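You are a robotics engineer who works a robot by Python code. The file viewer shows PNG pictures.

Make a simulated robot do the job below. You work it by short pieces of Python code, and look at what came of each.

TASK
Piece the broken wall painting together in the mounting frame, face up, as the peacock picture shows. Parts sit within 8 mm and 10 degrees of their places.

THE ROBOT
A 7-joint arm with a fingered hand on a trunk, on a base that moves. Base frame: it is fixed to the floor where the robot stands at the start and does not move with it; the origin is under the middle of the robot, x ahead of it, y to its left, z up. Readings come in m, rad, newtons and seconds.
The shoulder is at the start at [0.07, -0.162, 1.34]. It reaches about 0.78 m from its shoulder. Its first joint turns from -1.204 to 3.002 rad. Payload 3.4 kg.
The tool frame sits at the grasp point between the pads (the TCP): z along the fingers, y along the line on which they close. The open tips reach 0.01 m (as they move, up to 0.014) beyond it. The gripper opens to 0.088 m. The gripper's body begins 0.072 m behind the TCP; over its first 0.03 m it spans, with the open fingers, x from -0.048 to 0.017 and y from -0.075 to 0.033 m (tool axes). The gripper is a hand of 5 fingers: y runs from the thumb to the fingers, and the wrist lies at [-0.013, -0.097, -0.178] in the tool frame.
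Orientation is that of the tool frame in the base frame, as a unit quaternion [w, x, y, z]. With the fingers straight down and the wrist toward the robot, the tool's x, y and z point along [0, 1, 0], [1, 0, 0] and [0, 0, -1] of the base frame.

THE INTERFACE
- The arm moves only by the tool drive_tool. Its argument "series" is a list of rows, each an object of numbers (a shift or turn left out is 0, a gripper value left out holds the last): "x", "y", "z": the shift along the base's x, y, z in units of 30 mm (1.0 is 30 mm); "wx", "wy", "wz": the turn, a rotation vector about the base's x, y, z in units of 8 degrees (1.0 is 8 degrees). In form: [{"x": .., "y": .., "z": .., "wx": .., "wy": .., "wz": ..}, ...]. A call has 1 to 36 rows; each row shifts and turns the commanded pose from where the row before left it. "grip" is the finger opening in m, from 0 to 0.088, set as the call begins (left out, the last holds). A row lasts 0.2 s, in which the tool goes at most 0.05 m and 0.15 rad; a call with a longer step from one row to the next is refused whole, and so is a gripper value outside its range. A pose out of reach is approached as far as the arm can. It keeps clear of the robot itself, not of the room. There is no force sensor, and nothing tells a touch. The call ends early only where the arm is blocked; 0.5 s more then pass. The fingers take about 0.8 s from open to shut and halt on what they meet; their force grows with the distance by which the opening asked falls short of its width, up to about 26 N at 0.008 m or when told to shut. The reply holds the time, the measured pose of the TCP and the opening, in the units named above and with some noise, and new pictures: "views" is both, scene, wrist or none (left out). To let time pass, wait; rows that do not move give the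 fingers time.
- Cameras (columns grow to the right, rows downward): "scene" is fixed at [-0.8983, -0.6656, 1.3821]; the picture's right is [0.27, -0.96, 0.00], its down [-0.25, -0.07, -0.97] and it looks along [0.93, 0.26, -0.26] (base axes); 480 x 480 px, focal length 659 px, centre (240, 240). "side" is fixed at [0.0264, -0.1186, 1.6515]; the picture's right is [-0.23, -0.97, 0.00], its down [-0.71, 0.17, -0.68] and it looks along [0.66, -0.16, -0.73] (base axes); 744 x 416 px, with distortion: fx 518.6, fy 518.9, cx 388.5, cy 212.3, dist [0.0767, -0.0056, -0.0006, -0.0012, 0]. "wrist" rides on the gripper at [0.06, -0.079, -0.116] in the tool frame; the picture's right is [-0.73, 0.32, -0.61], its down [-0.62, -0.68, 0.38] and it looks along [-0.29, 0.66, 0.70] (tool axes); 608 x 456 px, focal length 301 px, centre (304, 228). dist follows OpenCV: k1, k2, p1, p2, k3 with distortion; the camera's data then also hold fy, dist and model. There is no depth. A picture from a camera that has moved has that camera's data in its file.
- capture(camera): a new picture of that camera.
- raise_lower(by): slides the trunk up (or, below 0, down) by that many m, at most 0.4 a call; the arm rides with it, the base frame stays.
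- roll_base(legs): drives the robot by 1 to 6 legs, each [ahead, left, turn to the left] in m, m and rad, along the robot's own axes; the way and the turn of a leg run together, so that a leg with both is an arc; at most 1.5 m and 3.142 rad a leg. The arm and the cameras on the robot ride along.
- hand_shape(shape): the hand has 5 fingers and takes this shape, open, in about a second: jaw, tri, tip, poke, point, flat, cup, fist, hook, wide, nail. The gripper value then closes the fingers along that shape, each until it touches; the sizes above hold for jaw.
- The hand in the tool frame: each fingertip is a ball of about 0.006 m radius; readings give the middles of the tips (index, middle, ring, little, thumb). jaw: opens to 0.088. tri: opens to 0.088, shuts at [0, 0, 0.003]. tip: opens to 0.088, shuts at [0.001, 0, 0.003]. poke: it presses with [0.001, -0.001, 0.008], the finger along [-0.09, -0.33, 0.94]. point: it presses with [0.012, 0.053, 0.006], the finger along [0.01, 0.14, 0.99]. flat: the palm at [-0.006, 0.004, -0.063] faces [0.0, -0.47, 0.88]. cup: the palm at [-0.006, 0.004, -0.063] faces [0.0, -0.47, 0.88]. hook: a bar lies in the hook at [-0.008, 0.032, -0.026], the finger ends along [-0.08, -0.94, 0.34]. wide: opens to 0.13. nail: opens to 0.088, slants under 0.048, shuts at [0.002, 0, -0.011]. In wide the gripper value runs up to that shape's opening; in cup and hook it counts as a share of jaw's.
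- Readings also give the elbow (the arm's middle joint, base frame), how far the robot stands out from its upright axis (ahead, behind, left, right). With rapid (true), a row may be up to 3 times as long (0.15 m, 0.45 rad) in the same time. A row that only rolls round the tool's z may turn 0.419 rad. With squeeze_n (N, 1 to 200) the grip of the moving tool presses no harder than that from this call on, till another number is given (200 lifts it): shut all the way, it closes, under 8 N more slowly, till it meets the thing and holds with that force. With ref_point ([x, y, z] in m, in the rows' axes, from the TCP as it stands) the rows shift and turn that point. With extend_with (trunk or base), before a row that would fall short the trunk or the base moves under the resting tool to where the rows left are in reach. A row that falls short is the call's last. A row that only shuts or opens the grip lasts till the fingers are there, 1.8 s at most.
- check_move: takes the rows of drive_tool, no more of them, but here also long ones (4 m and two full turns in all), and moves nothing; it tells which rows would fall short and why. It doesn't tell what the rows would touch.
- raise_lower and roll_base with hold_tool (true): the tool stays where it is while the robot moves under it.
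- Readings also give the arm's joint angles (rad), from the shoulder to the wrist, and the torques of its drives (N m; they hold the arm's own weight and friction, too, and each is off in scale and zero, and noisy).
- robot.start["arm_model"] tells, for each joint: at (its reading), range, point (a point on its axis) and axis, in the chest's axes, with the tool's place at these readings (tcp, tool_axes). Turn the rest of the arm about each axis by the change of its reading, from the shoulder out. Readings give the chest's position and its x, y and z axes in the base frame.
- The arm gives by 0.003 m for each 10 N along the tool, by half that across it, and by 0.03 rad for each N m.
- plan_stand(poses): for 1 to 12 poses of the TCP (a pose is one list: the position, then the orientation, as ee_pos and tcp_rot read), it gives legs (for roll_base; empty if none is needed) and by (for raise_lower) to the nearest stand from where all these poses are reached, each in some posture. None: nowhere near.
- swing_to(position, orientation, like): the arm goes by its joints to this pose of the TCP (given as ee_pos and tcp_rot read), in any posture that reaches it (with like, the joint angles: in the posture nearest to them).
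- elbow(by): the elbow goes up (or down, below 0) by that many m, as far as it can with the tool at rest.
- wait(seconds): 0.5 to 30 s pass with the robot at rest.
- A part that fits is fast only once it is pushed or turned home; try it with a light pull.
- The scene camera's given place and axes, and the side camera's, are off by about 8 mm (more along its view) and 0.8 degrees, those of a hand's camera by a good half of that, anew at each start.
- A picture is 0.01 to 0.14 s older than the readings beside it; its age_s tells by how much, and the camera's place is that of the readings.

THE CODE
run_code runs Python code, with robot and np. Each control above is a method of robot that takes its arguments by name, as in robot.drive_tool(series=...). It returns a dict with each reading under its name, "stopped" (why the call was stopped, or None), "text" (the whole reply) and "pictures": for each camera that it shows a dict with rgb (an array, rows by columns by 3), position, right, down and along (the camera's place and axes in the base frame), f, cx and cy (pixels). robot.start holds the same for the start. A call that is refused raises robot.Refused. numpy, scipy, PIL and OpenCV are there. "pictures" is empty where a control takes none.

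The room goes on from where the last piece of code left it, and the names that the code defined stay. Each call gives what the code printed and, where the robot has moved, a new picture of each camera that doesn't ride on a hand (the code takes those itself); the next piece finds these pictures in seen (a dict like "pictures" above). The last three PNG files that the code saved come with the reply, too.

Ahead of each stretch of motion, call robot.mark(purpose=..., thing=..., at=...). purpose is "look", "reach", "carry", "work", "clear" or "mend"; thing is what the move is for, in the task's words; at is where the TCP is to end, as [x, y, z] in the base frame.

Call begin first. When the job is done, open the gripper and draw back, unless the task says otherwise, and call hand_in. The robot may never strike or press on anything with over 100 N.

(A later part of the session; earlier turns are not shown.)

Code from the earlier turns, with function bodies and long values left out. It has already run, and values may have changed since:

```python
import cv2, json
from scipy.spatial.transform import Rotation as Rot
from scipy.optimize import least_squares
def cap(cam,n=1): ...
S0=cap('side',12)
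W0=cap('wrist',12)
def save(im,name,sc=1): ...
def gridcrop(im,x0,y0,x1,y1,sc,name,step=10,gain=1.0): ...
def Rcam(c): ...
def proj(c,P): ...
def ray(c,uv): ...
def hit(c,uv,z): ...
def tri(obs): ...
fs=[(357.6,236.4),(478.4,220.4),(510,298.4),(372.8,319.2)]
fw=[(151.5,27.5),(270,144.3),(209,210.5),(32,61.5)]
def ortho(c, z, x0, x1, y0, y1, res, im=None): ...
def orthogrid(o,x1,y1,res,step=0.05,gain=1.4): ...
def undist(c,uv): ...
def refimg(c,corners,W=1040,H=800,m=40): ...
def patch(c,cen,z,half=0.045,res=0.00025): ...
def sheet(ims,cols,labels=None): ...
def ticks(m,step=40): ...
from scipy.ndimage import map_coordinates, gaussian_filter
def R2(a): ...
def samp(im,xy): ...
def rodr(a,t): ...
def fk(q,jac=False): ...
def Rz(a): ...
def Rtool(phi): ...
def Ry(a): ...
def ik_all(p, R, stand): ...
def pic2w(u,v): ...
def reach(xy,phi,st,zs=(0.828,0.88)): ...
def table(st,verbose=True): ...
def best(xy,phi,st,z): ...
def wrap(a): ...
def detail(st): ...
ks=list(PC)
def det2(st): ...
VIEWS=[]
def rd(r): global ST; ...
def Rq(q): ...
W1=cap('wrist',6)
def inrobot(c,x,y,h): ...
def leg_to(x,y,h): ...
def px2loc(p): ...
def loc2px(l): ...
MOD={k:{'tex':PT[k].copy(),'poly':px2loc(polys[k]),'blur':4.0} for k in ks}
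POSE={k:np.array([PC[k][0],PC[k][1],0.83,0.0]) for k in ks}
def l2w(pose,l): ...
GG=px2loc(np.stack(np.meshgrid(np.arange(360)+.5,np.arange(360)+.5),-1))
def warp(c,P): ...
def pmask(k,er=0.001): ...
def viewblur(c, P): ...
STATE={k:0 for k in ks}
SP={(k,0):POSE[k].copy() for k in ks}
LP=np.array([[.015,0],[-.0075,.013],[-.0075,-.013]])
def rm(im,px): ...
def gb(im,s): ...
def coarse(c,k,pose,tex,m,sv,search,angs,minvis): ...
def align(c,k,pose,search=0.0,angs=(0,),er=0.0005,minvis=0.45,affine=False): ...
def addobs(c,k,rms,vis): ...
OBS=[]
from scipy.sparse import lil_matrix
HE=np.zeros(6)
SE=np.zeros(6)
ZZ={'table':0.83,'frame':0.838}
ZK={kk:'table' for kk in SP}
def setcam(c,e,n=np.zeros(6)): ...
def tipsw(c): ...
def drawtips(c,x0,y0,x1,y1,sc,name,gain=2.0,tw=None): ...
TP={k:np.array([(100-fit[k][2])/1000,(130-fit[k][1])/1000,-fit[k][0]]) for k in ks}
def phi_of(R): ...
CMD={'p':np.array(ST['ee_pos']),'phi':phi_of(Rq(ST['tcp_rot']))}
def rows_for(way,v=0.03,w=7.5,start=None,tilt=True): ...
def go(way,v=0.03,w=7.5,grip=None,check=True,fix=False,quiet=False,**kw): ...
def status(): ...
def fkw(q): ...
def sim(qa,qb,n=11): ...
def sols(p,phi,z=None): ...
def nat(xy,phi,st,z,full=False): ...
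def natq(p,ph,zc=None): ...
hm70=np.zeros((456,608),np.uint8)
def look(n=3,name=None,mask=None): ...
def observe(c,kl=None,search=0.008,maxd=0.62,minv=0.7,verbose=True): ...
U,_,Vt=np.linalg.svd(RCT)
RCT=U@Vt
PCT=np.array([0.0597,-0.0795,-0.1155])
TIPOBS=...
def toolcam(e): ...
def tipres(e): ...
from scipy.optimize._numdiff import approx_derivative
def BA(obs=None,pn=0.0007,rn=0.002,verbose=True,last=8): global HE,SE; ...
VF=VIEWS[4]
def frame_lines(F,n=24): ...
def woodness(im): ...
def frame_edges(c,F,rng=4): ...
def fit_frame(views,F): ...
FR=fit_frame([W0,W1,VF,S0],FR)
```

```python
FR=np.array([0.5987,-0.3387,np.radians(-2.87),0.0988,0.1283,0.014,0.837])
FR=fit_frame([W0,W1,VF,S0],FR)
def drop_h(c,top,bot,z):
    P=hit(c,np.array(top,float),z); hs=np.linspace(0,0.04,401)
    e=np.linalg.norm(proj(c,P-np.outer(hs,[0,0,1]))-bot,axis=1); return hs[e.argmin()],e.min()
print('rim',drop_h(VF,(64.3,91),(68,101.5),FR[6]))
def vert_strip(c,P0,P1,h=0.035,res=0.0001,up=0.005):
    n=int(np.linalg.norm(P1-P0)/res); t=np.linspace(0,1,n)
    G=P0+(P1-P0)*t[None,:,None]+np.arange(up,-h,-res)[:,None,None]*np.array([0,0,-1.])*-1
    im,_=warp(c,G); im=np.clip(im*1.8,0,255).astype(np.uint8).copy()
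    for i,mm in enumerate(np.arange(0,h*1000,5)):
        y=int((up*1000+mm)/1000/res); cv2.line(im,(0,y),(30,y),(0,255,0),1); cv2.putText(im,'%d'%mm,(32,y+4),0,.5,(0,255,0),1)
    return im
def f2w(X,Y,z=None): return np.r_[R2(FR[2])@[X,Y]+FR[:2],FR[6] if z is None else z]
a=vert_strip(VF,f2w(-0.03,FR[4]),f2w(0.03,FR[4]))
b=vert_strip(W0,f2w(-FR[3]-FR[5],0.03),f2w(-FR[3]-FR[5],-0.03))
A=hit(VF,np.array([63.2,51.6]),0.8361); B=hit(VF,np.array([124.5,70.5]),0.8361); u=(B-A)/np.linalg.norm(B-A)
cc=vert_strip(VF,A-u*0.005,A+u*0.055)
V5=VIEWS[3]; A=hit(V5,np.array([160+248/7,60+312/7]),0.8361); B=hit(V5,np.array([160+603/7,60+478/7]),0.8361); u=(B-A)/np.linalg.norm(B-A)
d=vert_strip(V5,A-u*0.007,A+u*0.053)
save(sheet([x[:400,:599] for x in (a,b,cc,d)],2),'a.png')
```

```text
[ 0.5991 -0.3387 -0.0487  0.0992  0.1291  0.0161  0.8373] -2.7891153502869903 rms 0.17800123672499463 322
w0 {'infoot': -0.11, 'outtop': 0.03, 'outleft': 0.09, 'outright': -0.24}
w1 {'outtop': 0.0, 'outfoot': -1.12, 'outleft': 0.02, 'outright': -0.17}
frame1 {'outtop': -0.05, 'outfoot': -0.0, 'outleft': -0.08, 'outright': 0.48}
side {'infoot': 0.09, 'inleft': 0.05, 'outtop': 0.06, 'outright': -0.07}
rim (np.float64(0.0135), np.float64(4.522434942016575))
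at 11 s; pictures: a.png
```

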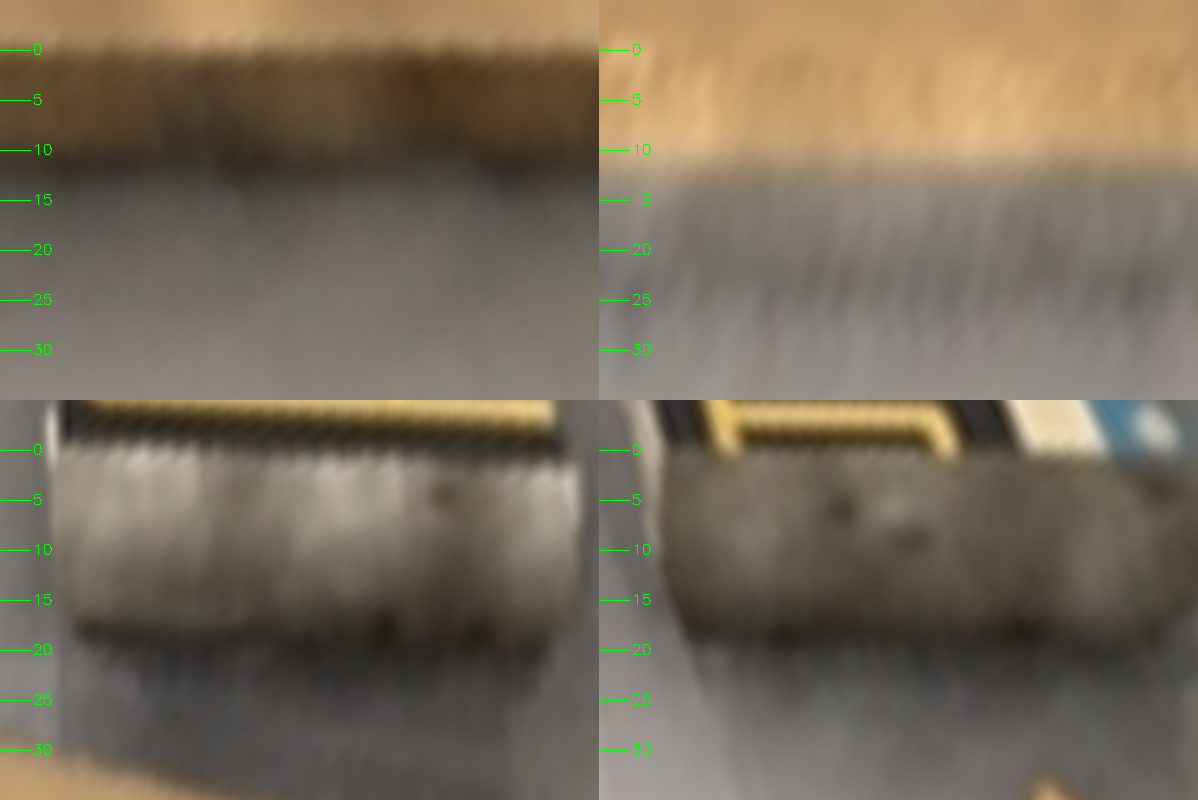

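```python
def quat(phi):
    q=Rot.from_matrix(Rtool(phi)).as_quat(); return [float(q[3]),float(q[0]),float(q[1]),float(q[2])]
FY=np.degrees(FR[2]); FC=FR[:2].copy()
print(POSE[14])
tg=(POSE[14][0]-0.003,POSE[14][1],0.935)
qq=natq(tg,80); print(qq); sim(np.array(ST['joint angles']),qq,7)
robot.mark(purpose='reach',thing="fragment with the peacock's body",at=[float(tg[0]),float(tg[1]),0.836])
rd(robot.swing_to(position=[float(x) for x in tg],orientation=quat(80),like=[float(x) for x in qq]))
CMD['p']=np.array(tg); CMD['phi']=80; status()
def look(n=3,name=None,mask=None):
    ps=[robot.capture(camera='wrist')['pictures']['wrist'] for i in range(n)]
    c=dict(ps[-1]); c['rgb']=np.mean([p['rgb'].astype(np.float32) for p in ps],0)
    c['tcp']=np.array(ST['ee_pos']); c['R']=Rq(ST['tcp_rot']); c['tips']=np.array(ST['fingertips']); c['q']=np.array(ST['joint angles']); c['name']=name
    c['grip']=ST['grip_width']; c['chest']=np.array(ST['chest position']); c['chestR']=np.array(ST['chest axes']).T
    c['rawcam']=(np.mean([p['position'] for p in ps],0),Rcam(c)); c['hmask']=hm70 if mask is None else mask
    c['raw']=(0.5*(c['tcp']+c['R']@PCT+c['rawcam'][0]),c['rawcam'][1])
    print(name,'cam-ee mm',np.round((c['rawcam'][0]-c['tcp']-c['R']@PCT)*1000,1))
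    setcam(c,HE); VIEWS.append(c); return c
c=look(4,'h14'); save(c['rgb']*1.4,'a.png',2)
observe(c); BA()
```

```text
[ 0.7062  0.0382  0.8361 -0.011 ]
[ 0.91    0.8868 -1.4819  1.7987  0.8146 -0.6417  0.3906]
0.0 tcp [ 0.6383 -0.4174  1.0005] wrist [ 0.6001 -0.5078  1.1782] elbow [ 0.3621 -0.538   1.2849] z axis [ 0.0056 -0.     -1.    ]
0.2 tcp [ 0.6994 -0.4207  1.0173] wrist [ 0.6701 -0.474   1.2109] elbow [ 0.4423 -0.545   1.3205] z axis [-0.0088 -0.2096 -0.9777]
0.3 tcp [ 0.7593 -0.3813  1.0229] wrist [ 0.7281 -0.4106  1.2213] elbow [ 0.5235 -0.5267  1.3378] z axis [ 0.0357 -0.3374 -0.9407]
0.5 tcp [ 0.8005 -0.3032  1.0112] wrist [ 0.7638 -0.3271  1.2094] elbow [ 0.5964 -0.4872  1.333 ] z axis [ 0.0996 -0.3697 -0.9238]
0.7 tcp [ 0.8076 -0.1973  0.9849] wrist [ 0.7704 -0.2344  1.1809] elbow [ 0.6521 -0.4326  1.3061] z axis [ 0.1379 -0.3112 -0.9403]
0.8 tcp [ 0.7728 -0.0783  0.9545] wrist [ 0.7461 -0.1424  1.1452] elbow [ 0.6836 -0.3694  1.2614] z axis [ 0.1115 -0.1793 -0.9775]
1.0 tcp [0.6987 0.0391 0.9351] wrist [ 0.6946 -0.0587  1.113 ] elbow [ 0.6866 -0.3041  1.2061] z axis [-0.0009  0.001  -1.    ]
t 15.0 pos [0.7039, 0.0375, 0.9357] err mm [ 0.7 -0.7  0.7] phi 80.0 tilt [ 0.11 -0.01] grip 0.0707 stopped None 
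   q [0.923, 0.88, -1.506, 1.787, 0.799, -0.632, 0.408] elbow [0.6903, -0.3009, 1.2112] chest z 1.3404 tips [[0.007, 0.0411, 0.0045], [-0.007, 0.0409, 0.0035], [0.0002, -0.0411, 0.0028]]
h14 cam-ee mm [-1.2  1.9 -1.8]
h14 1 [ 0.56 -3.8   0.   -0.23] 11.9 0.94 [-0.008 -0.024 -0.004]
h14 14 [-1.13 -3.35  0.    0.2 ] 8.4 1.0 [-0.007  0.005 -0.001]
h14 16 [-2.02 -3.58  0.   -0.19] 6.9 0.75 [-0.009 -0.002 -0.001]
h14 17 [-2.07 -2.68  0.   -0.28] 4.3 1.0 [ 0.001 -0.018  0.003]
cost 126.9 rms 0.5036681765008549 HE [-4.4509 -3.9094  3.7164 -9.9356  3.231  -3.3367] sd [0.3418 0.3279 0.9945 1.4289 1.487  1.4434]
SE [ 1.4     4.5936 -0.8897  1.8971 -1.1821  5.6827] z [0.8363 0.8443] [0.001 0.01 ] tips [ 1.1 -0.9 -0.1 -1.1 -0.2  0.5 -1.1  0.7 -0.5 -0.2 -0.6  0.6]
w0 world mm [-0.9 -0.4 -0.1] mrad [ 0.2 -1.5  1. ]
w1 world mm [-0.5 -0.4  0.5] mrad [ 0.  -0.6  0.5]
stand world mm [0.3 0.5 0.7] mrad [-1.4  1.9  0.2]
side world mm [-0. -0. -0.] mrad [ 0.1 -0.1 -0.1]
h5 world mm [ 1.   0.7 -0.6] mrad [2.1 0.3 1.2]
frame1 world mm [-0.3 -1.5  0.4] mrad [ 0.1 -0.1  0.6]
h14 world mm [ 0.5  1.2 -0.9] mrad [-1.4 -0.4 -2.2]
at 15 s; pictures: scene, side, a.png
```

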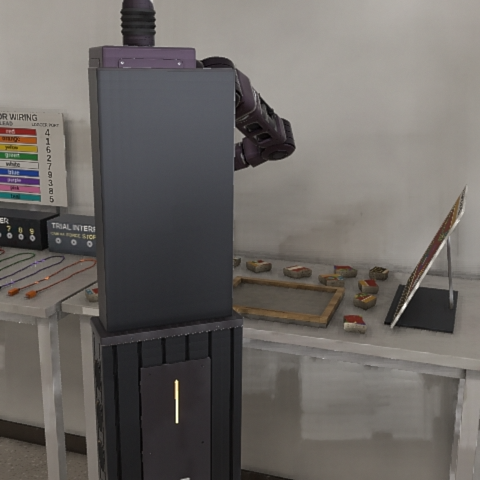

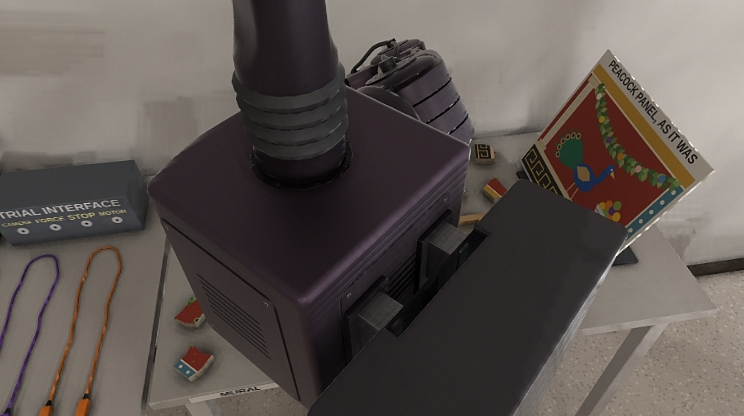

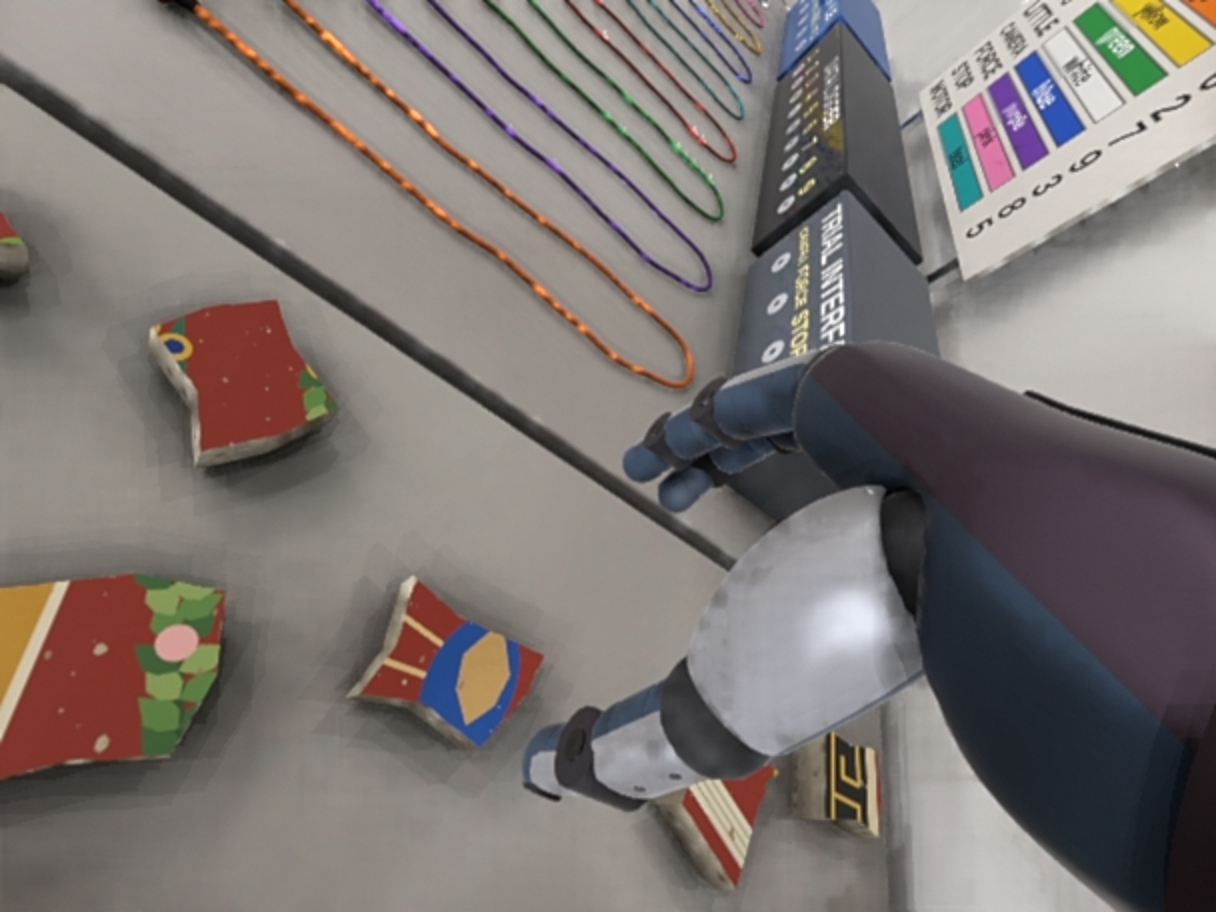

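```python
def refine_poly(tex,poly,ok=None,rng=6,blur=1.0,iters=3):
    P=loc2px(poly).copy(); n=len(P); im=gb(tex.astype(np.float32),blur)
    for it in range(iters):
        A=[];b=[];w=[]
        for i in range(n):
            a,c_=P[i],P[(i+1)%n]; d=c_-a; Ln=np.linalg.norm(d); d=d/Ln; nr=np.array([-d[1],d[0]])
            for t in np.linspace(0.12,0.88,max(4,int(Ln/6))):
                p=a+d*Ln*t; ts=np.arange(-rng-2,rng+2.01,.5)
                if not(3<p[0]<357 and 3<p[1]<357): continue
                if ok is not None and not ok[max(0,int(p[1])-6):int(p[1])+7,max(0,int(p[0])-6):int(p[0])+7].all(): continue
                pr=rm(im,(p+ts[:,None,None]*nr+np.array([-2,0,2])[None,:,None]*d).reshape(-1,2)).reshape(len(ts),3,3).mean(1)
                g=np.gradient(pr,axis=0); l=g.mean(1,keepdims=True); g=np.sqrt((l[:,0]**2)+4*((g-l)**2).sum(1))
                g=g*np.exp(-0.5*(ts/(rng*0.9))**2); j=g[2:-2].argmax()+2
                gg=np.clip(g[j-2:j+3]-g[j-2:j+3].min(),1e-6,None); off=(ts[j-2:j+3]*gg).sum()/gg.sum()
                row=np.zeros(2*n); row[2*i:2*i+2]=nr*(1-t); k2=(i+1)%n; row[2*k2:2*k2+2]=nr*t
                A.append(row); b.append(off); w.append(min(1,g[j]/3))
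        A=np.array(A);b=np.array(b);w0=np.array(w);w=w0.copy()
        for _ in range(6):
            x=np.linalg.solve(A.T@(A*w[:,None])+0.03*np.eye(2*n),A.T@(w*b)); w=w0/(1+((A@x-b)/1.0)**2)
        P+=x.reshape(-1,2); rng=max(3,rng*0.7)
    return px2loc(P)
def update_model(k,c,pose=None,rng=6,keep_obs=True):
    if pose is None: pose,_,_=align(c,k,POSE[k],search=0.004)
    im,ok=warp(c,l2w(pose,GG)); M=MOD[k]
    M.setdefault('hist',[]).append((M['tex'],M['poly'],M['blur'],M.get('ok')))
    M['tex']=im; M['ok']=cv2.erode(ok.astype(np.uint8),np.ones((7,7),np.uint8))>0; M['blur']=viewblur(c,pose[:3])*0.62; M['src']=c['name']
    M['poly']=refine_poly(im,M['poly'],ok,rng)
def showmod(kl,name,cols=4,gain=1.5,sc=1):
    ims=[]
    for k in kl:
        im=np.ascontiguousarray(np.clip(MOD[k]['tex']*gain,0,255).astype(np.uint8)); im=cv2.resize(im,None,fx=sc,fy=sc,interpolation=cv2.INTER_CUBIC)
        P=loc2px(MOD[k]['poly'])*sc-.5
        cv2.polylines(im,[np.round(P*8).astype(np.int32)],True,(0,255,255),1,cv2.LINE_AA,3)
        for p in P: cv2.circle(im,tuple(int(round(x)) for x in p),3,(0,255,255),1)
        ims.append(im)
    save(sheet(ims,cols,['%d %s'%(k,MOD[k].get('src')) for k in kl]),name)
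for k in ks:
    oo=[o for o in OBS if o['k']==k and o['vis']>0.97]
    o=min(oo,key=lambda o:viewblur(o['c'],POSE[k][:3]))
    update_model(k,o['c'],POSE[k] if o['c'] is S0 else None,rng=7)
showmod(ks[:12],'a.png'); showmod(ks[12:],'b.png')
```

```text
at 15 s; pictures: a.png, b.png
```

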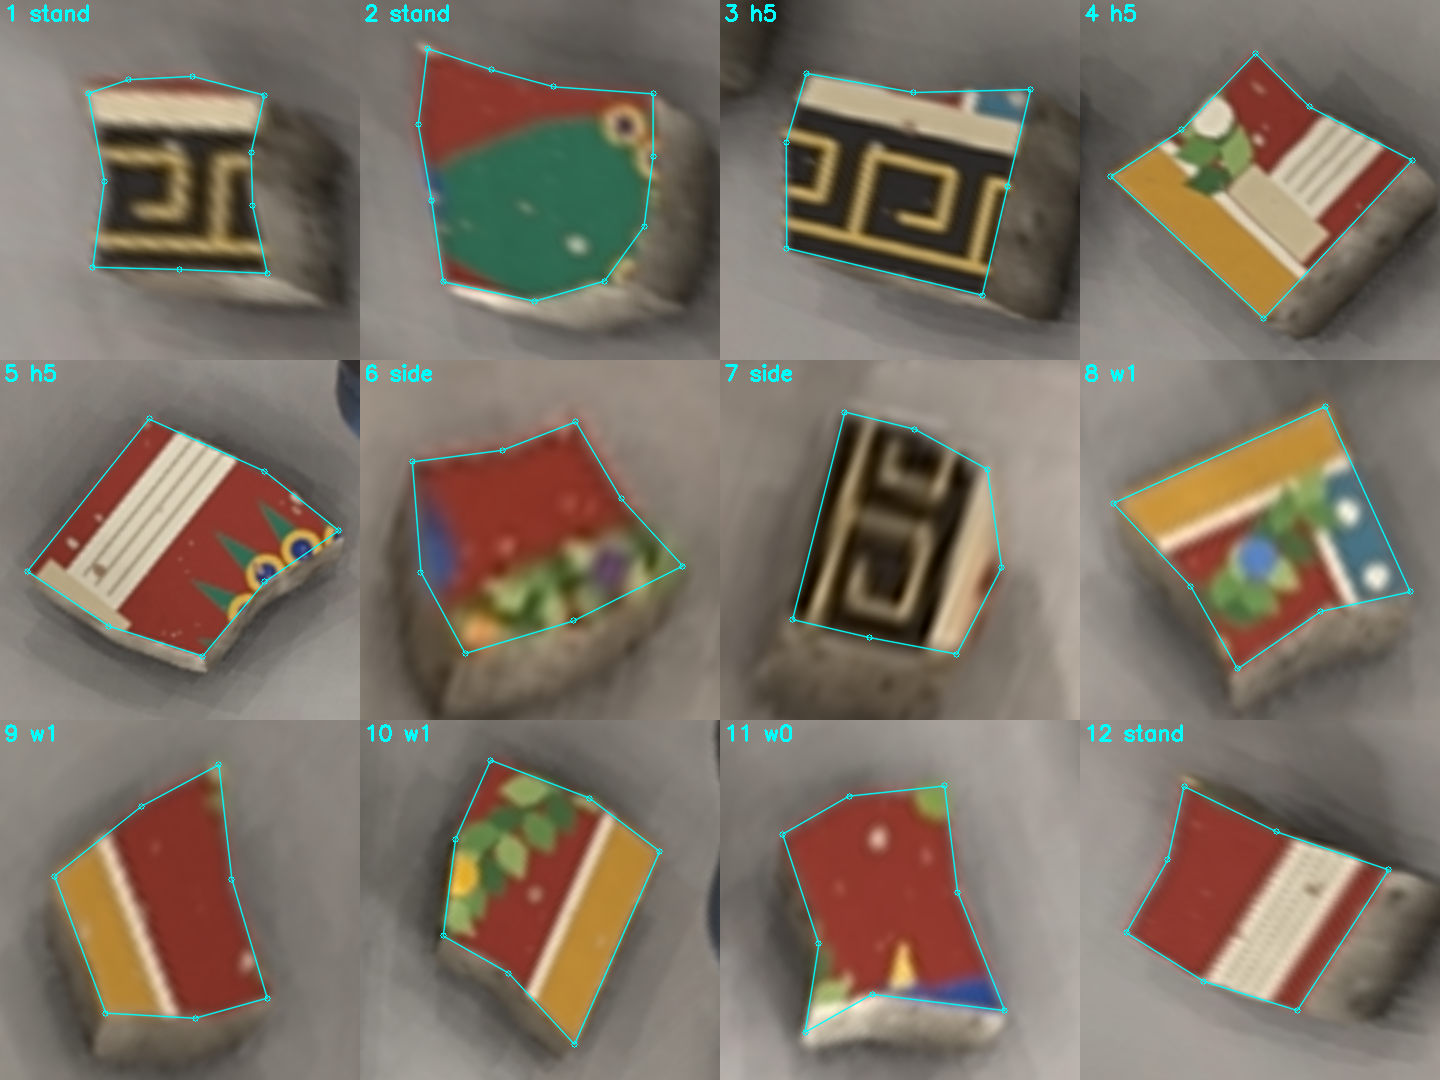

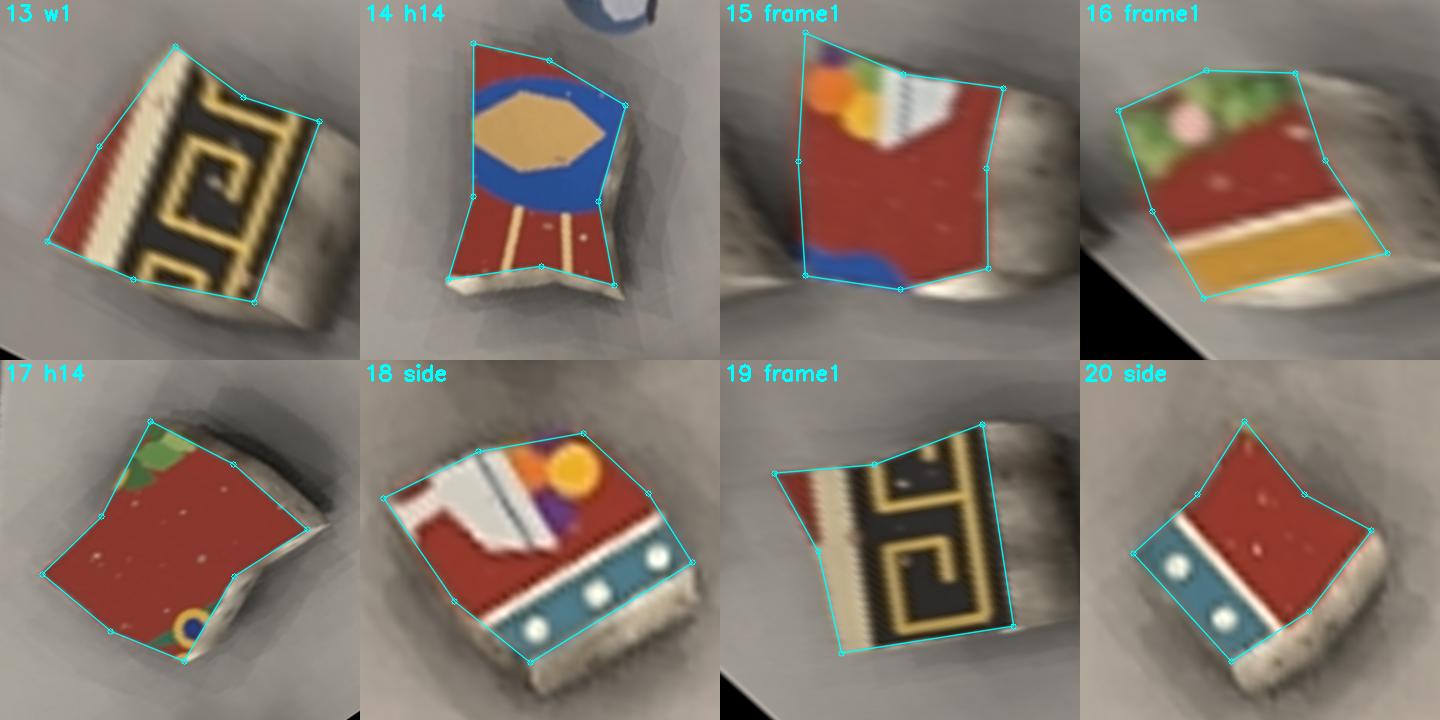

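```python
MOD[1]['poly']=refine_poly(MOD[1]['tex'],px2loc(np.array([(85,78),(185,78),(264,92),(250,180),(268,272),(92,267),(104,181)],float)),MOD[1]['ok'],4)
MOD[2]['poly']=refine_poly(MOD[2]['tex'],px2loc(np.array([(66,45),(185,86),(294,93),(290,215),(255,282),(175,301),(83,282),(62,165)],float)),MOD[2]['ok'],4)
MOD[3]['poly']=np.delete(MOD[3]['poly'],3,0)
GRID=[[4,10,9,16,8],[12,17,6,11,20],[5,2,14,15,18],[19,13,7,1,3]]
CELL={k:(i,j) for i,r_ in enumerate(GRID) for j,k in enumerate(r_)}
def tf(p,l): return np.asarray(l)@R2(p[2]).T+p[:2]
def sdist(P,Q):
    "signed distance of points P to polygon Q (positive outside)"
    A=Q;B=np.roll(Q,-1,0);D=B-A
    t=np.clip(((P[:,None]-A)*D).sum(-1)/(D*D).sum(-1),0,1); d=np.linalg.norm(P[:,None]-A-t[...,None]*D,axis=-1).min(1)
    y=P[:,1:2]; cr=((A[:,1]>y)!=(B[:,1]>y))&(P[:,0:1]<A[:,0]+(y-A[:,1])/(D[:,1]+1e-12)*D[:,0])
    return np.where(cr.sum(1)%2==1,-d,d)
def sides(k,n=7):
    Pl=MOD[k]['poly']; P=tf(TP[k],Pl); c=P.mean(0); m=len(P)
    cs={nm:int(((P-c)@v).argmax()) for nm,v in dict(tl=(1,1),tr=(1,-1),br=(-1,-1),bl=(-1,1)).items()}
    out={}
    for nm,(a,b) in dict(top=('tl','tr'),right=('tr','br'),foot=('br','bl'),left=('bl','tl')).items():
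        i,j=cs[a],cs[b]; f=[(i+x)%m for x in range((j-i)%m+1)]; g=[(i-x)%m for x in range((i-j)%m+1)]
        idx=f if len(f)<=len(g) else g; L=Pl[idx]; s_=np.r_[0,np.cumsum(np.linalg.norm(np.diff(L,axis=0),axis=1))]
        t=np.linspace(.1,.9,n)*s_[-1]; out[nm]=np.c_[np.interp(t,s_,L[:,0]),np.interp(t,s_,L[:,1])]
    return out
NB=dict(top=(-1,0),foot=(1,0),left=(0,-1),right=(0,1))
def nb(k,sd):
    i,j=CELL[k]; i+=NB[sd][0]; j+=NB[sd][1]
    return GRID[i][j] if 0<=i<4 and 0<=j<5 else None
def walld(P,sd): return {'top':FR[3]-P[:,0],'foot':P[:,0]+FR[3],'left':FR[4]-P[:,1],'right':P[:,1]+FR[4]}[sd]
TP0={k:TP[k]*[0.985,0.985,1] for k in ks}
def layout(fixed={},verbose=True):
    SD={k:sides(k) for k in ks}; free=[k for k in ks if k not in fixed]
    def f(x):
        T=dict(fixed); T.update({k:x[2+3*i:5+3*i]*[.001,.001,.03] for i,k in enumerate(free)}); PP={k:tf(T[k],MOD[k]['poly']) for k in ks}; out=[]
        for k in ks:
            for sd in NB:
                o=nb(k,sd); P=tf(T[k],SD[k][sd])
                out.append((walld(P,sd)*1000-x[1])*1.4 if o is None else sdist(P,PP[o])*1000-x[0])
            out.append((T[k]-TP0[k])/[.002,.002,.05]*(0.1 if k==9 else 1))
        return np.concatenate(out)
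    x0=np.r_[2.5,2,np.concatenate([TP[k]/[.001,.001,.03] for k in free])]
    r=least_squares(f,x0,max_nfev=12)
    for i,k in enumerate(free): TP[k]=r.x[2+3*i:5+3*i]*[.001,.001,.03]
    if verbose: print('gap',r.x[:2],'rms',r.fun.std())
def drawlayout(name,T=None,res=0.00022):
    T=T or TP; H=int(0.21/res);W=int(0.27/res); can=np.full((H,W,3),50,np.uint8)
    X,Y=np.meshgrid(0.105-(np.arange(H)+.5)*res,0.135-(np.arange(W)+.5)*res,indexing='ij'); G=np.stack([X,Y],-1)
    for k in T:
        px=(loc2px((G-T[k][:2])@R2(T[k][2]))-.5).astype(np.float32)
        m=cv2.remap(pmask(k,0).astype(np.uint8),px[...,0],px[...,1],cv2.INTER_NEAREST)>0
        can[m]=np.clip(cv2.remap(MOD[k]['tex'],px[...,0],px[...,1],cv2.INTER_LINEAR)[m]*1.5,0,255)
        cv2.putText(can,str(k),(int((0.135-T[k][1])/res),int((0.105-T[k][0])/res)),0,.7,(0,255,255),2)
    cv2.rectangle(can,(int((0.135-FR[4])/res),int((0.105-FR[3])/res)),(int((0.135+FR[4])/res),int((0.105+FR[3])/res)),(255,200,0),1)
    save(can,name)
FR=fit_frame([W0,W1,VF,S0],FR)
layout(); drawlayout('a.png')
for k in ks: print(k,np.round((TP[k]-TP0[k])*[1000,1000,57.3],1))
```

```text
[ 0.5995 -0.3395 -0.0462  0.0991  0.1288  0.0161  0.8373] -2.6482204427628186 rms 0.15875505130266 321
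w0 {'infoot': -0.06, 'outtop': 0.03, 'outleft': 0.05, 'outright': -0.21}
w1 {'outtop': -0.03, 'outfoot': -0.95, 'outleft': 0.02, 'outright': -0.17}
frame1 {'outtop': -0.01, 'outfoot': 0.04, 'outleft': -0.06, 'outright': 0.43}
side {'infoot': 0.08, 'inleft': 0.01, 'outtop': 0.05, 'outright': -0.08}
gap [2.4498 1.834 ] rms 0.47083113320653086
1 [ 1.3 -0.4  0.6]
2 [ 0.5 -0.4  0.3]
3 [ 1.7 -0.4 -0.1]
4 [-0.1 -1.   0.1]
5 [ 0.7 -1.3 -1.4]
6 [ 1.  -0.  -0.4]
7 [ 1.1 -0.8  0.2]
8 [ 0.4  0.  -0.2]
9 [-1.  -3.1  1.5]
10 [ 0.  -1.2  0.5]
11 [ 0.8 -0.9 -0.9]
12 [ 1.9 -0.7 -1.6]
13 [ 1.2 -0.   0.7]
14 [ 0.9 -0.2 -1.5]
15 [ 1.5  0.2 -0.8]
16 [ 0.6 -0.8  0.9]
17 [ 0.1 -0.5 -1.1]
18 [ 1.6 -0.2 -1.2]
19 [0.6 0.2 0.7]
20 [ 1.5 -0.3 -0.8]
at 15 s; pictures: a.png
```

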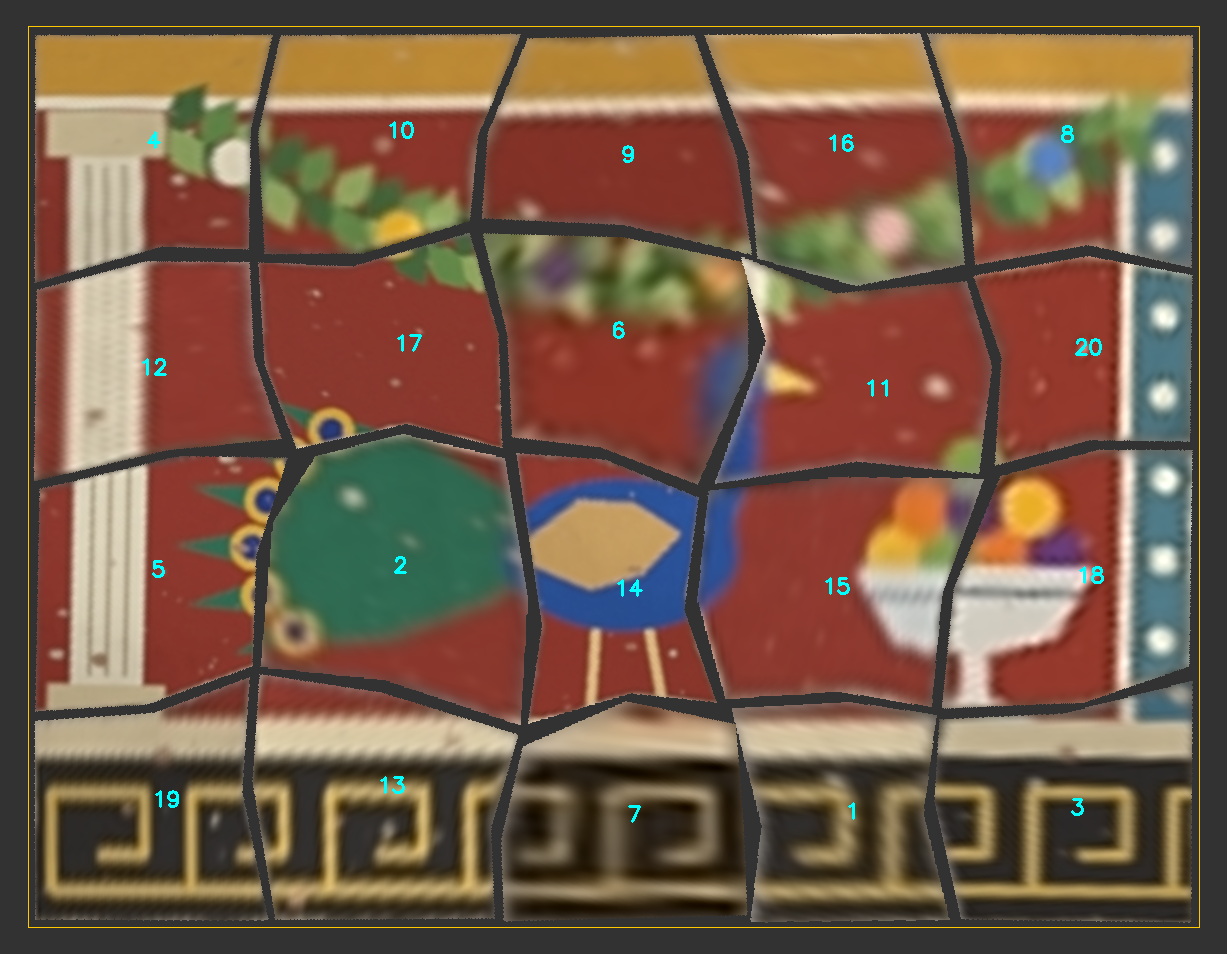

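```python
def centroid(P):
    Q=np.roll(P,-1,0); cr=P[:,0]*Q[:,1]-Q[:,0]*P[:,1]; return ((P+Q)*cr[:,None]).sum(0)/(3*cr.sum())
def contact(P,o,ey,sg):
    lo,hi=0.0,0.06
    for _ in range(16):
        m=(lo+hi)/2
        if sdist((o+ey*sg*m)[None],P)[0]<0.006: lo=m
        else: hi=m
    p=o+ey*sg*lo; h=1e-4; d=sdist(np.array([p,p+[h,0],p+[0,h]]),P); n=(d[1:]-d[0]); n/=np.linalg.norm(n)
    return lo,np.degrees(np.arcsin(np.cross(ey*sg,n)))
def plan_grasp(k,off,drng=range(-16,17,2),srng=np.arange(-8,8.1,1),show=3,dpen=0.0):
    P=tf(TP[k],MOD[k]['poly']); cg=centroid(P); out=[]
    for d in drng:
        a=np.radians(off+d); ey=np.array([np.cos(a),np.sin(a)]); ex=np.array([-ey[1],ey[0]])
        for s_ in srng:
            o=cg+ex*s_/1000
            (y1,n1),(y2,n2),(y3,n3)=contact(P,o+ex*0.007,ey,1),contact(P,o-ex*0.007,ey,1),contact(P,o,ey,-1)
            cost=((y1-y2)*1000/0.7)**2+((n1+n2)/2/8)**2+(n3/7)**2+(s_/5)**2+(max(abs(n1),abs(n2))/25)**2+(d/25)**2+dpen*d
            out.append((cost,d,s_,o+ey*((y1+y2)/2-y3)/2,(y1+y2)/2+y3-0.012,(round(n1),round(n2),round(n3)),round((y1-y2)*1000,1)))
    out.sort(key=lambda x:x[0])
    for x in out[:show]: print('cost %.2f d %d s %.0f width %.1f'%(x[0],x[1],x[2],x[4]*1000),x[5],x[6])
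    b=out[0]
    return dict(k=k,loc=(b[3]-TP[k][:2])@R2(TP[k][2]),ang=off+b[1]-np.degrees(TP[k][2]),w=b[4],off=off+b[1])
def grasp_pose(G,pose):
    p=l2w(pose,G['loc']); return p[0],p[1],wrap(G['ang']+np.degrees(pose[3]))
def target_pose(k,T=None):
    T=TP[k] if T is None else T
    return np.r_[f2w(T[0],T[1],ZZ['table']+0.010),T[2]+FR[2]]
def near_phi(ph,ref=None): ref=CMD['phi'] if ref is None else ref; return ref+wrap(ph-ref)
G=plan_grasp(14,90); gx,gy,gp=grasp_pose(G,POSE[14]); print(gx,gy,gp,grasp_pose(G,target_pose(14)))
go([(gx,gy,0.862,gp)],grip=G['w']+0.016)
c=look(3,'g14a'); save(c['rgb']*1.4,'a.png',2)
p,rms,vis=align(c,14,POSE[14],search=0.004); print(p,rms,vis,grasp_pose(G,p))
```

```text
cost 3.52 d 2 s 5 width 32.6 (-10, 6, -9) -0.5
cost 3.76 d 4 s 3 width 33.0 (-12, 4, -11) -0.4
cost 3.78 d 4 s 4 width 32.9 (-12, 4, -11) -0.1
0.7029814455297043 0.03777419185849783 83.19042631606516 (np.float64(0.5709387023161615), np.float64(-0.33761112710732055), np.float64(89.3517795572372))
t 16.3 pos [0.7017, 0.0393, 0.8619] err mm [-1.3  1.5 -0.1] phi 83.0 tilt [-0.23  0.01] grip 0.0413 stopped None 
   q [0.843, 0.77, -1.576, 1.531, 0.841, -0.429, 0.262] elbow [0.679, -0.2771, 1.1788] chest z 1.3404 tips [[0.0064, 0.0284, 0.0029], [-0.008, 0.0271, 0.0033], [-0.0006, -0.0238, 0.0022]]
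g14a cam-ee mm [-0.7  0.9 -1.1]
[0.7063 0.037  0.8363 0.0023] 11.730383749433635 0.7763343688223666 (np.float64(0.7039199316100648), np.float64(0.03810157387430227), np.float64(83.63825060964848))
at 16 s; pictures: scene, side, a.png
```

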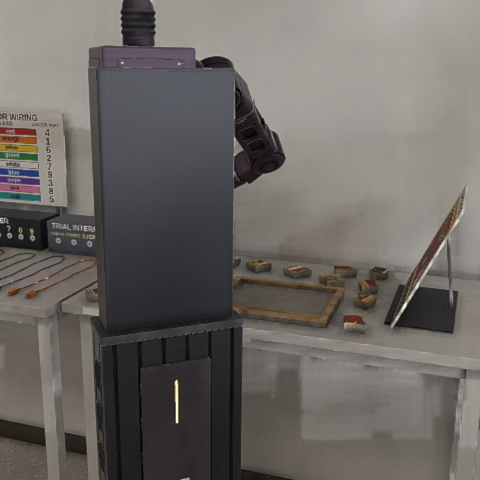

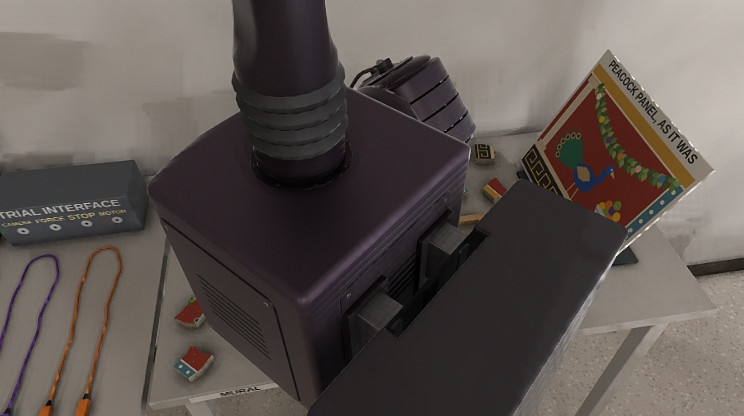

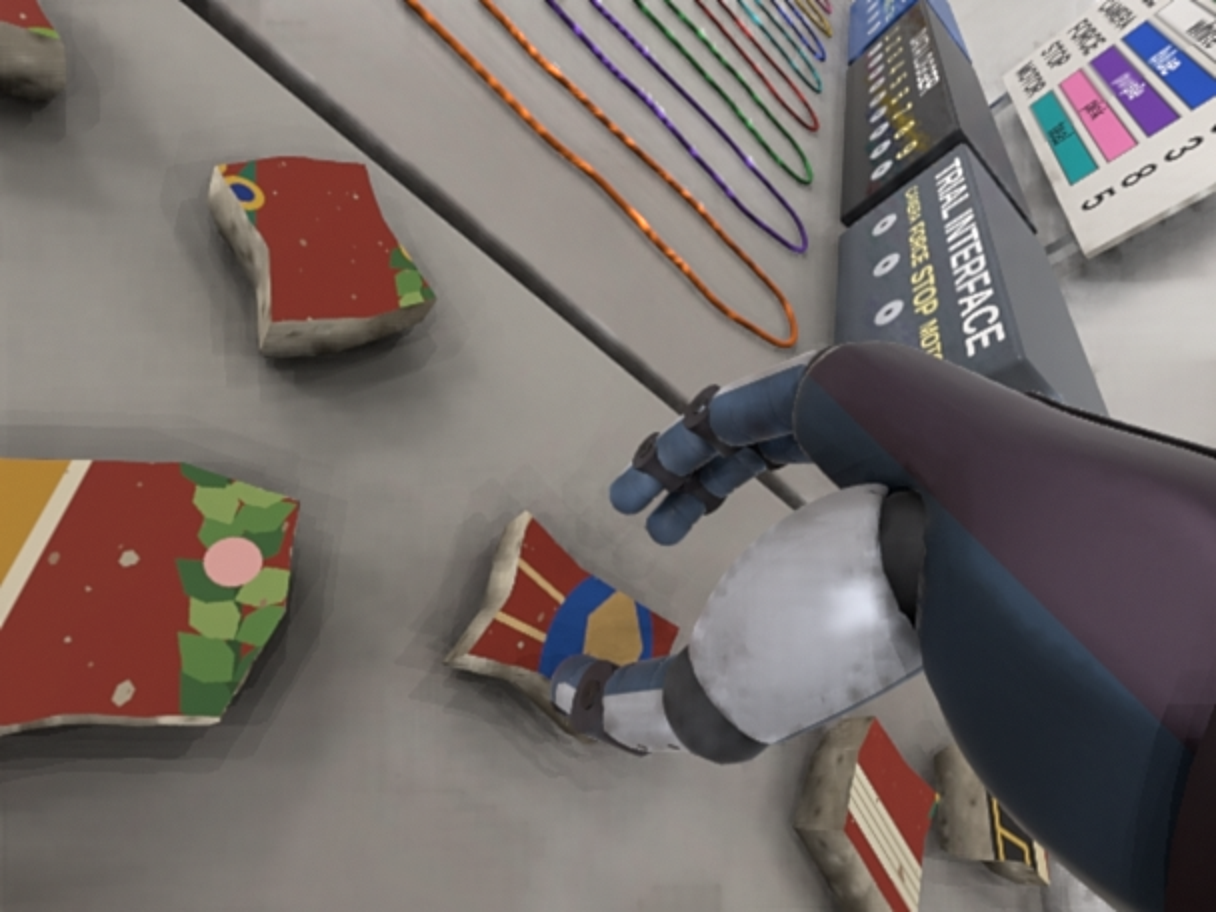

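```python
def handmask(tips):
    c=toolcam(HE); m=np.zeros((456,608),np.uint8)
    cv2.fillPoly(m,[np.array([(392,180),(412,166),(460,168),(608,220),(608,456),(530,456),(462,385),(445,355),(385,382),(345,345),(340,320),(346,295),(365,268),(392,250)])],1)
    def cap_(a,ra,b,rb):
        for t in np.linspace(0,1,25): cv2.circle(m,tuple(int(round(x)) for x in (np.array(a)*(1-t)+np.array(b)*t)),int(round(ra*(1-t)+rb*t)),1,-1)
    i,mi,th=[proj(c,np.array(tips[j])) for j in (0,1,4)]
    cap_(i,12,i+[12,-15],16); cap_(i+[12,-15],16,(360,210),20); cap_((360,210),20,(400,198),24)
    cap_(mi,12,mi+[14,-14],16); cap_(mi+[14,-14],16,(390,220),18)
    thk=th*0.55+np.array([362,385])*0.45
    cap_(th,19,th*0.8+thk*0.2+[8,2],24); cap_(th+[10,2],24,thk+[5,0],27); cap_(thk+[5,0],27,(362,thk[1]-6),33)
    return m
def look(n=3,name=None,keep=True):
    ps=[robot.capture(camera='wrist')['pictures']['wrist'] for i in range(n)]
    c=dict(ps[-1]); c['rgb']=np.mean([p['rgb'].astype(np.float32) for p in ps],0)
    c['tcp']=np.array(ST['ee_pos']); c['R']=Rq(ST['tcp_rot']); c['tips']=np.array(ST['fingertips']); c['q']=np.array(ST['joint angles']); c['name']=name
    c['grip']=ST['grip_width']; c['chest']=np.array(ST['chest position'])
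    c['rawcam']=(np.mean([p['position'] for p in ps],0),Rcam(c)); c['hmask']=handmask(c['tips'])
    c['raw']=(0.5*(c['tcp']+c['R']@PCT+c['rawcam'][0]),c['rawcam'][1])
    print(name,'cam-ee mm',np.round((c['rawcam'][0]-c['tcp']-c['R']@PCT)*1000,1))
    setcam(c,HE)
    if keep: VIEWS.append(c)
    return c
def tool_of(c):
    "tool pose that goes with the camera pose in use"
    tc=toolcam(HE); R=Rcam(c).T@Rcam(tc); return c['position']-R@tc['position'],R
def show(c,name,marks=(),box=None,sc=2,gain=1.4,mask=False):
    x0,y0,x1,y1=box or (0,0,608,456)
    im=cv2.resize(np.clip(c['rgb'][y0:y1,x0:x1]*gain,0,255).astype(np.uint8),None,fx=sc,fy=sc,interpolation=cv2.INTER_CUBIC)
    if mask:
        cs,_=cv2.findContours(cv2.resize(c['hmask'][y0:y1,x0:x1],None,fx=sc,fy=sc,interpolation=cv2.INTER_NEAREST),cv2.RETR_LIST,cv2.CHAIN_APPROX_NONE); cv2.drawContours(im,cs,-1,(255,0,255),1)
    for P,col in marks:
        if (((P-c['position'])@c['along'])<0.02).any(): continue
        cv2.polylines(im,[np.round(((proj(c,P)-[x0,y0])*sc-.5)*8).astype(np.int32)],True,col,1,cv2.LINE_AA,3)
    save(im,name)
c['hmask']=handmask(c['tips'])
p,rms,vis=align(c,14,POSE[14],search=0.004); gx,gy,gp=grasp_pose(G,p); tp,tR=tool_of(c)
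tips=c['tips']; mid=((tips[0]+tips[1])/2+tips[4])/2; print(rms,vis,'mid',mid)
d=np.array([gx,gy,ZZ['table']-0.006])-(tp+tR@mid); print(d,gp-phi_of(tR))
tg=np.array(ST['ee_pos'])+d
go([(tg[0],tg[1],tg[2],CMD['phi']+gp-phi_of(tR))],v=0.012,fix=True)
c=look(3,'g14b')
p,rms,vis=align(c,14,p,search=0.003); gx,gy,gp=grasp_pose(G,p); tp,tR=tool_of(c); tips=c['tips']; mid=((tips[0]+tips[1])/2+tips[4])/2
print(p,rms,vis,np.array([gx,gy,ZZ['table']-0.006])-(tp+tR@mid),gp-phi_of(tR))
show(c,'a.png',[(l2w(p,MOD[14]['poly']),(0,255,255))],mask=True)
```

```text
3.638255584672839 0.6577238068342276 mid [-0.0007  0.002   0.0027]
[ 0.0015 -0.0034 -0.0284] 0.5844390414106755
t 17.6 pos [0.7032, 0.0353, 0.8334] err mm [-0.  -0.6 -0.1] phi 83.9 tilt [0.12 0.11] grip 0.0479 stopped None 
   q [0.82, 0.726, -1.618, 1.414, 0.883, -0.333, 0.192] elbow [0.6737, -0.2708, 1.1688] chest z 1.3404 tips [[0.0072, 0.0306, 0.0032], [-0.0076, 0.0301, 0.003], [-0.0001, -0.0311, 0.0024]]
g14b cam-ee mm [ 0.4  1.4 -2.4]
[ 0.7059  0.0373  0.8363 -0.0041] 3.764597427760073 0.6674668172832533 [-0.0001  0.003   0.0009] -0.5927494406413842
at 18 s; pictures: scene, side, a.png
```

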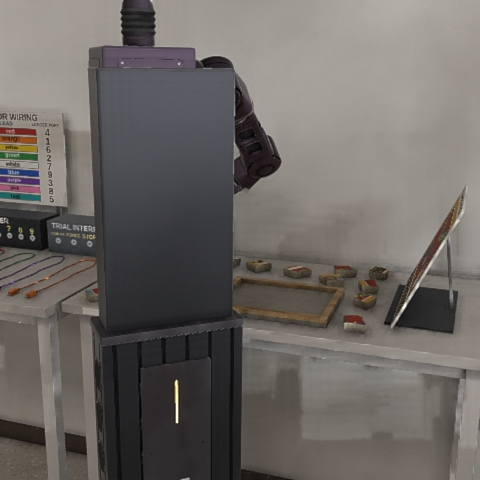

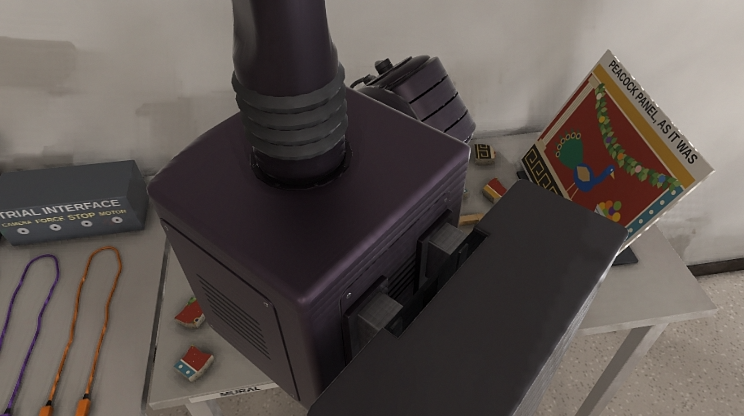

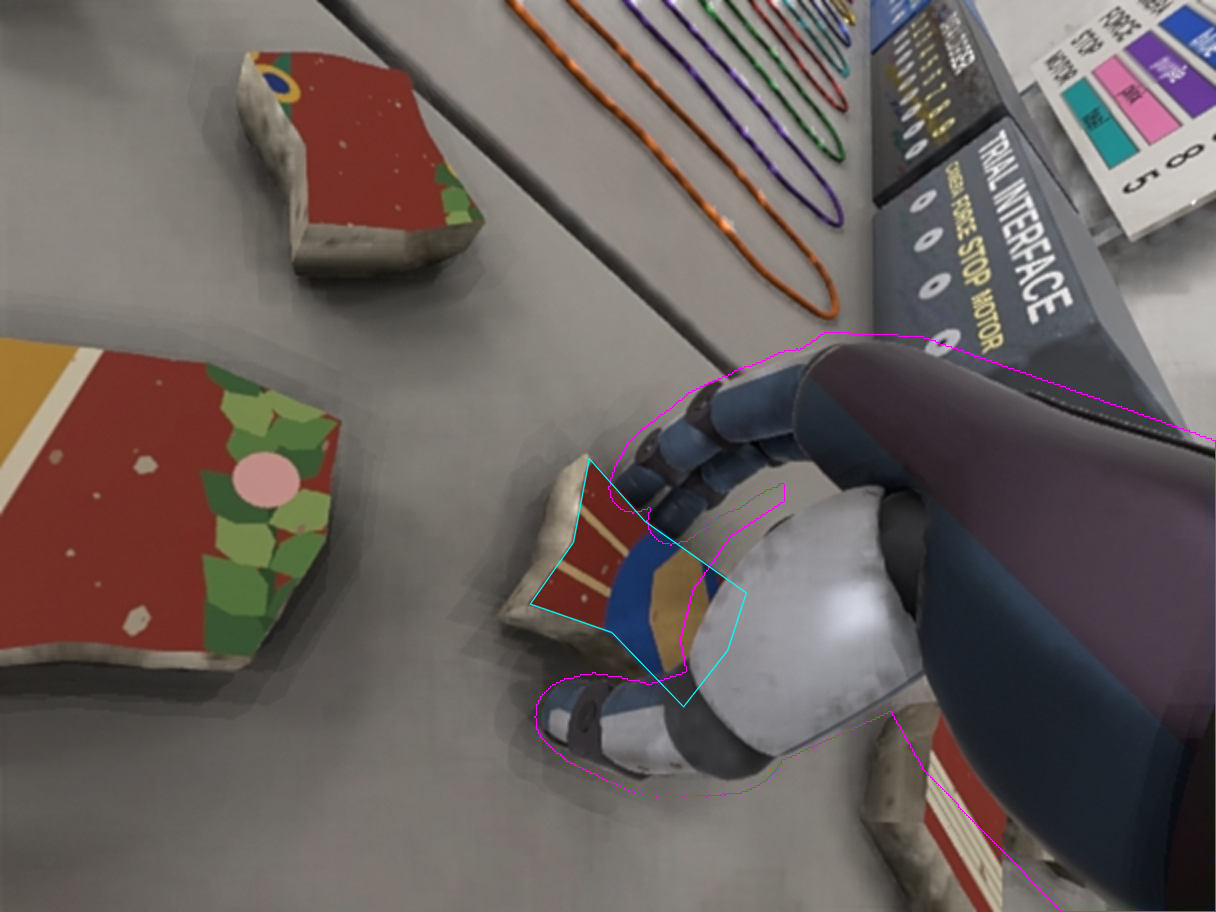

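```python
rd(robot.drive_tool(series=[{'y':0.002/0.03},{}],grip=0.0,squeeze_n=10)); status(); print(ST['fingertips'])
c=look(3,'g14c')
p2,rms,vis=align(c,14,p,search=0.004,affine=True); print(p2,rms,vis,align.A)
show(c,'a.png',[(l2w(p2,MOD[14]['poly']),(0,255,255))],box=(200,170,440,410),sc=4)
```

```text
t 18.5 pos [0.7046, 0.0376, 0.832] err mm [ 1.4  1.7 -1.5] phi 83.9 tilt [0.12 0.11] grip 0.0337 stopped None 
   q [0.824, 0.721, -1.618, 1.41, 0.885, -0.337, 0.192] elbow [0.6731, -0.2677, 1.1679] chest z 1.3404 tips [[0.0071, 0.0213, 0.0021], [-0.0078, 0.022, 0.0027], [0.0, -0.0239, 0.002]]
[[0.0071, 0.0213, 0.0021], [-0.0078, 0.022, 0.0027], [-0.0221, -0.0057, -0.0469], [-0.0305, -0.007, -0.0516], [0.0, -0.0239, 0.002]]
g14c cam-ee mm [-1.5  1.5 -0. ]
[ 0.7065  0.0407  0.8363 -0.0067] 3.822541024659275 0.4884213499011579 [[ 0.0077 -0.0001]
 [-0.0001  0.0093]]
at 18 s; pictures: scene, side, a.png
```

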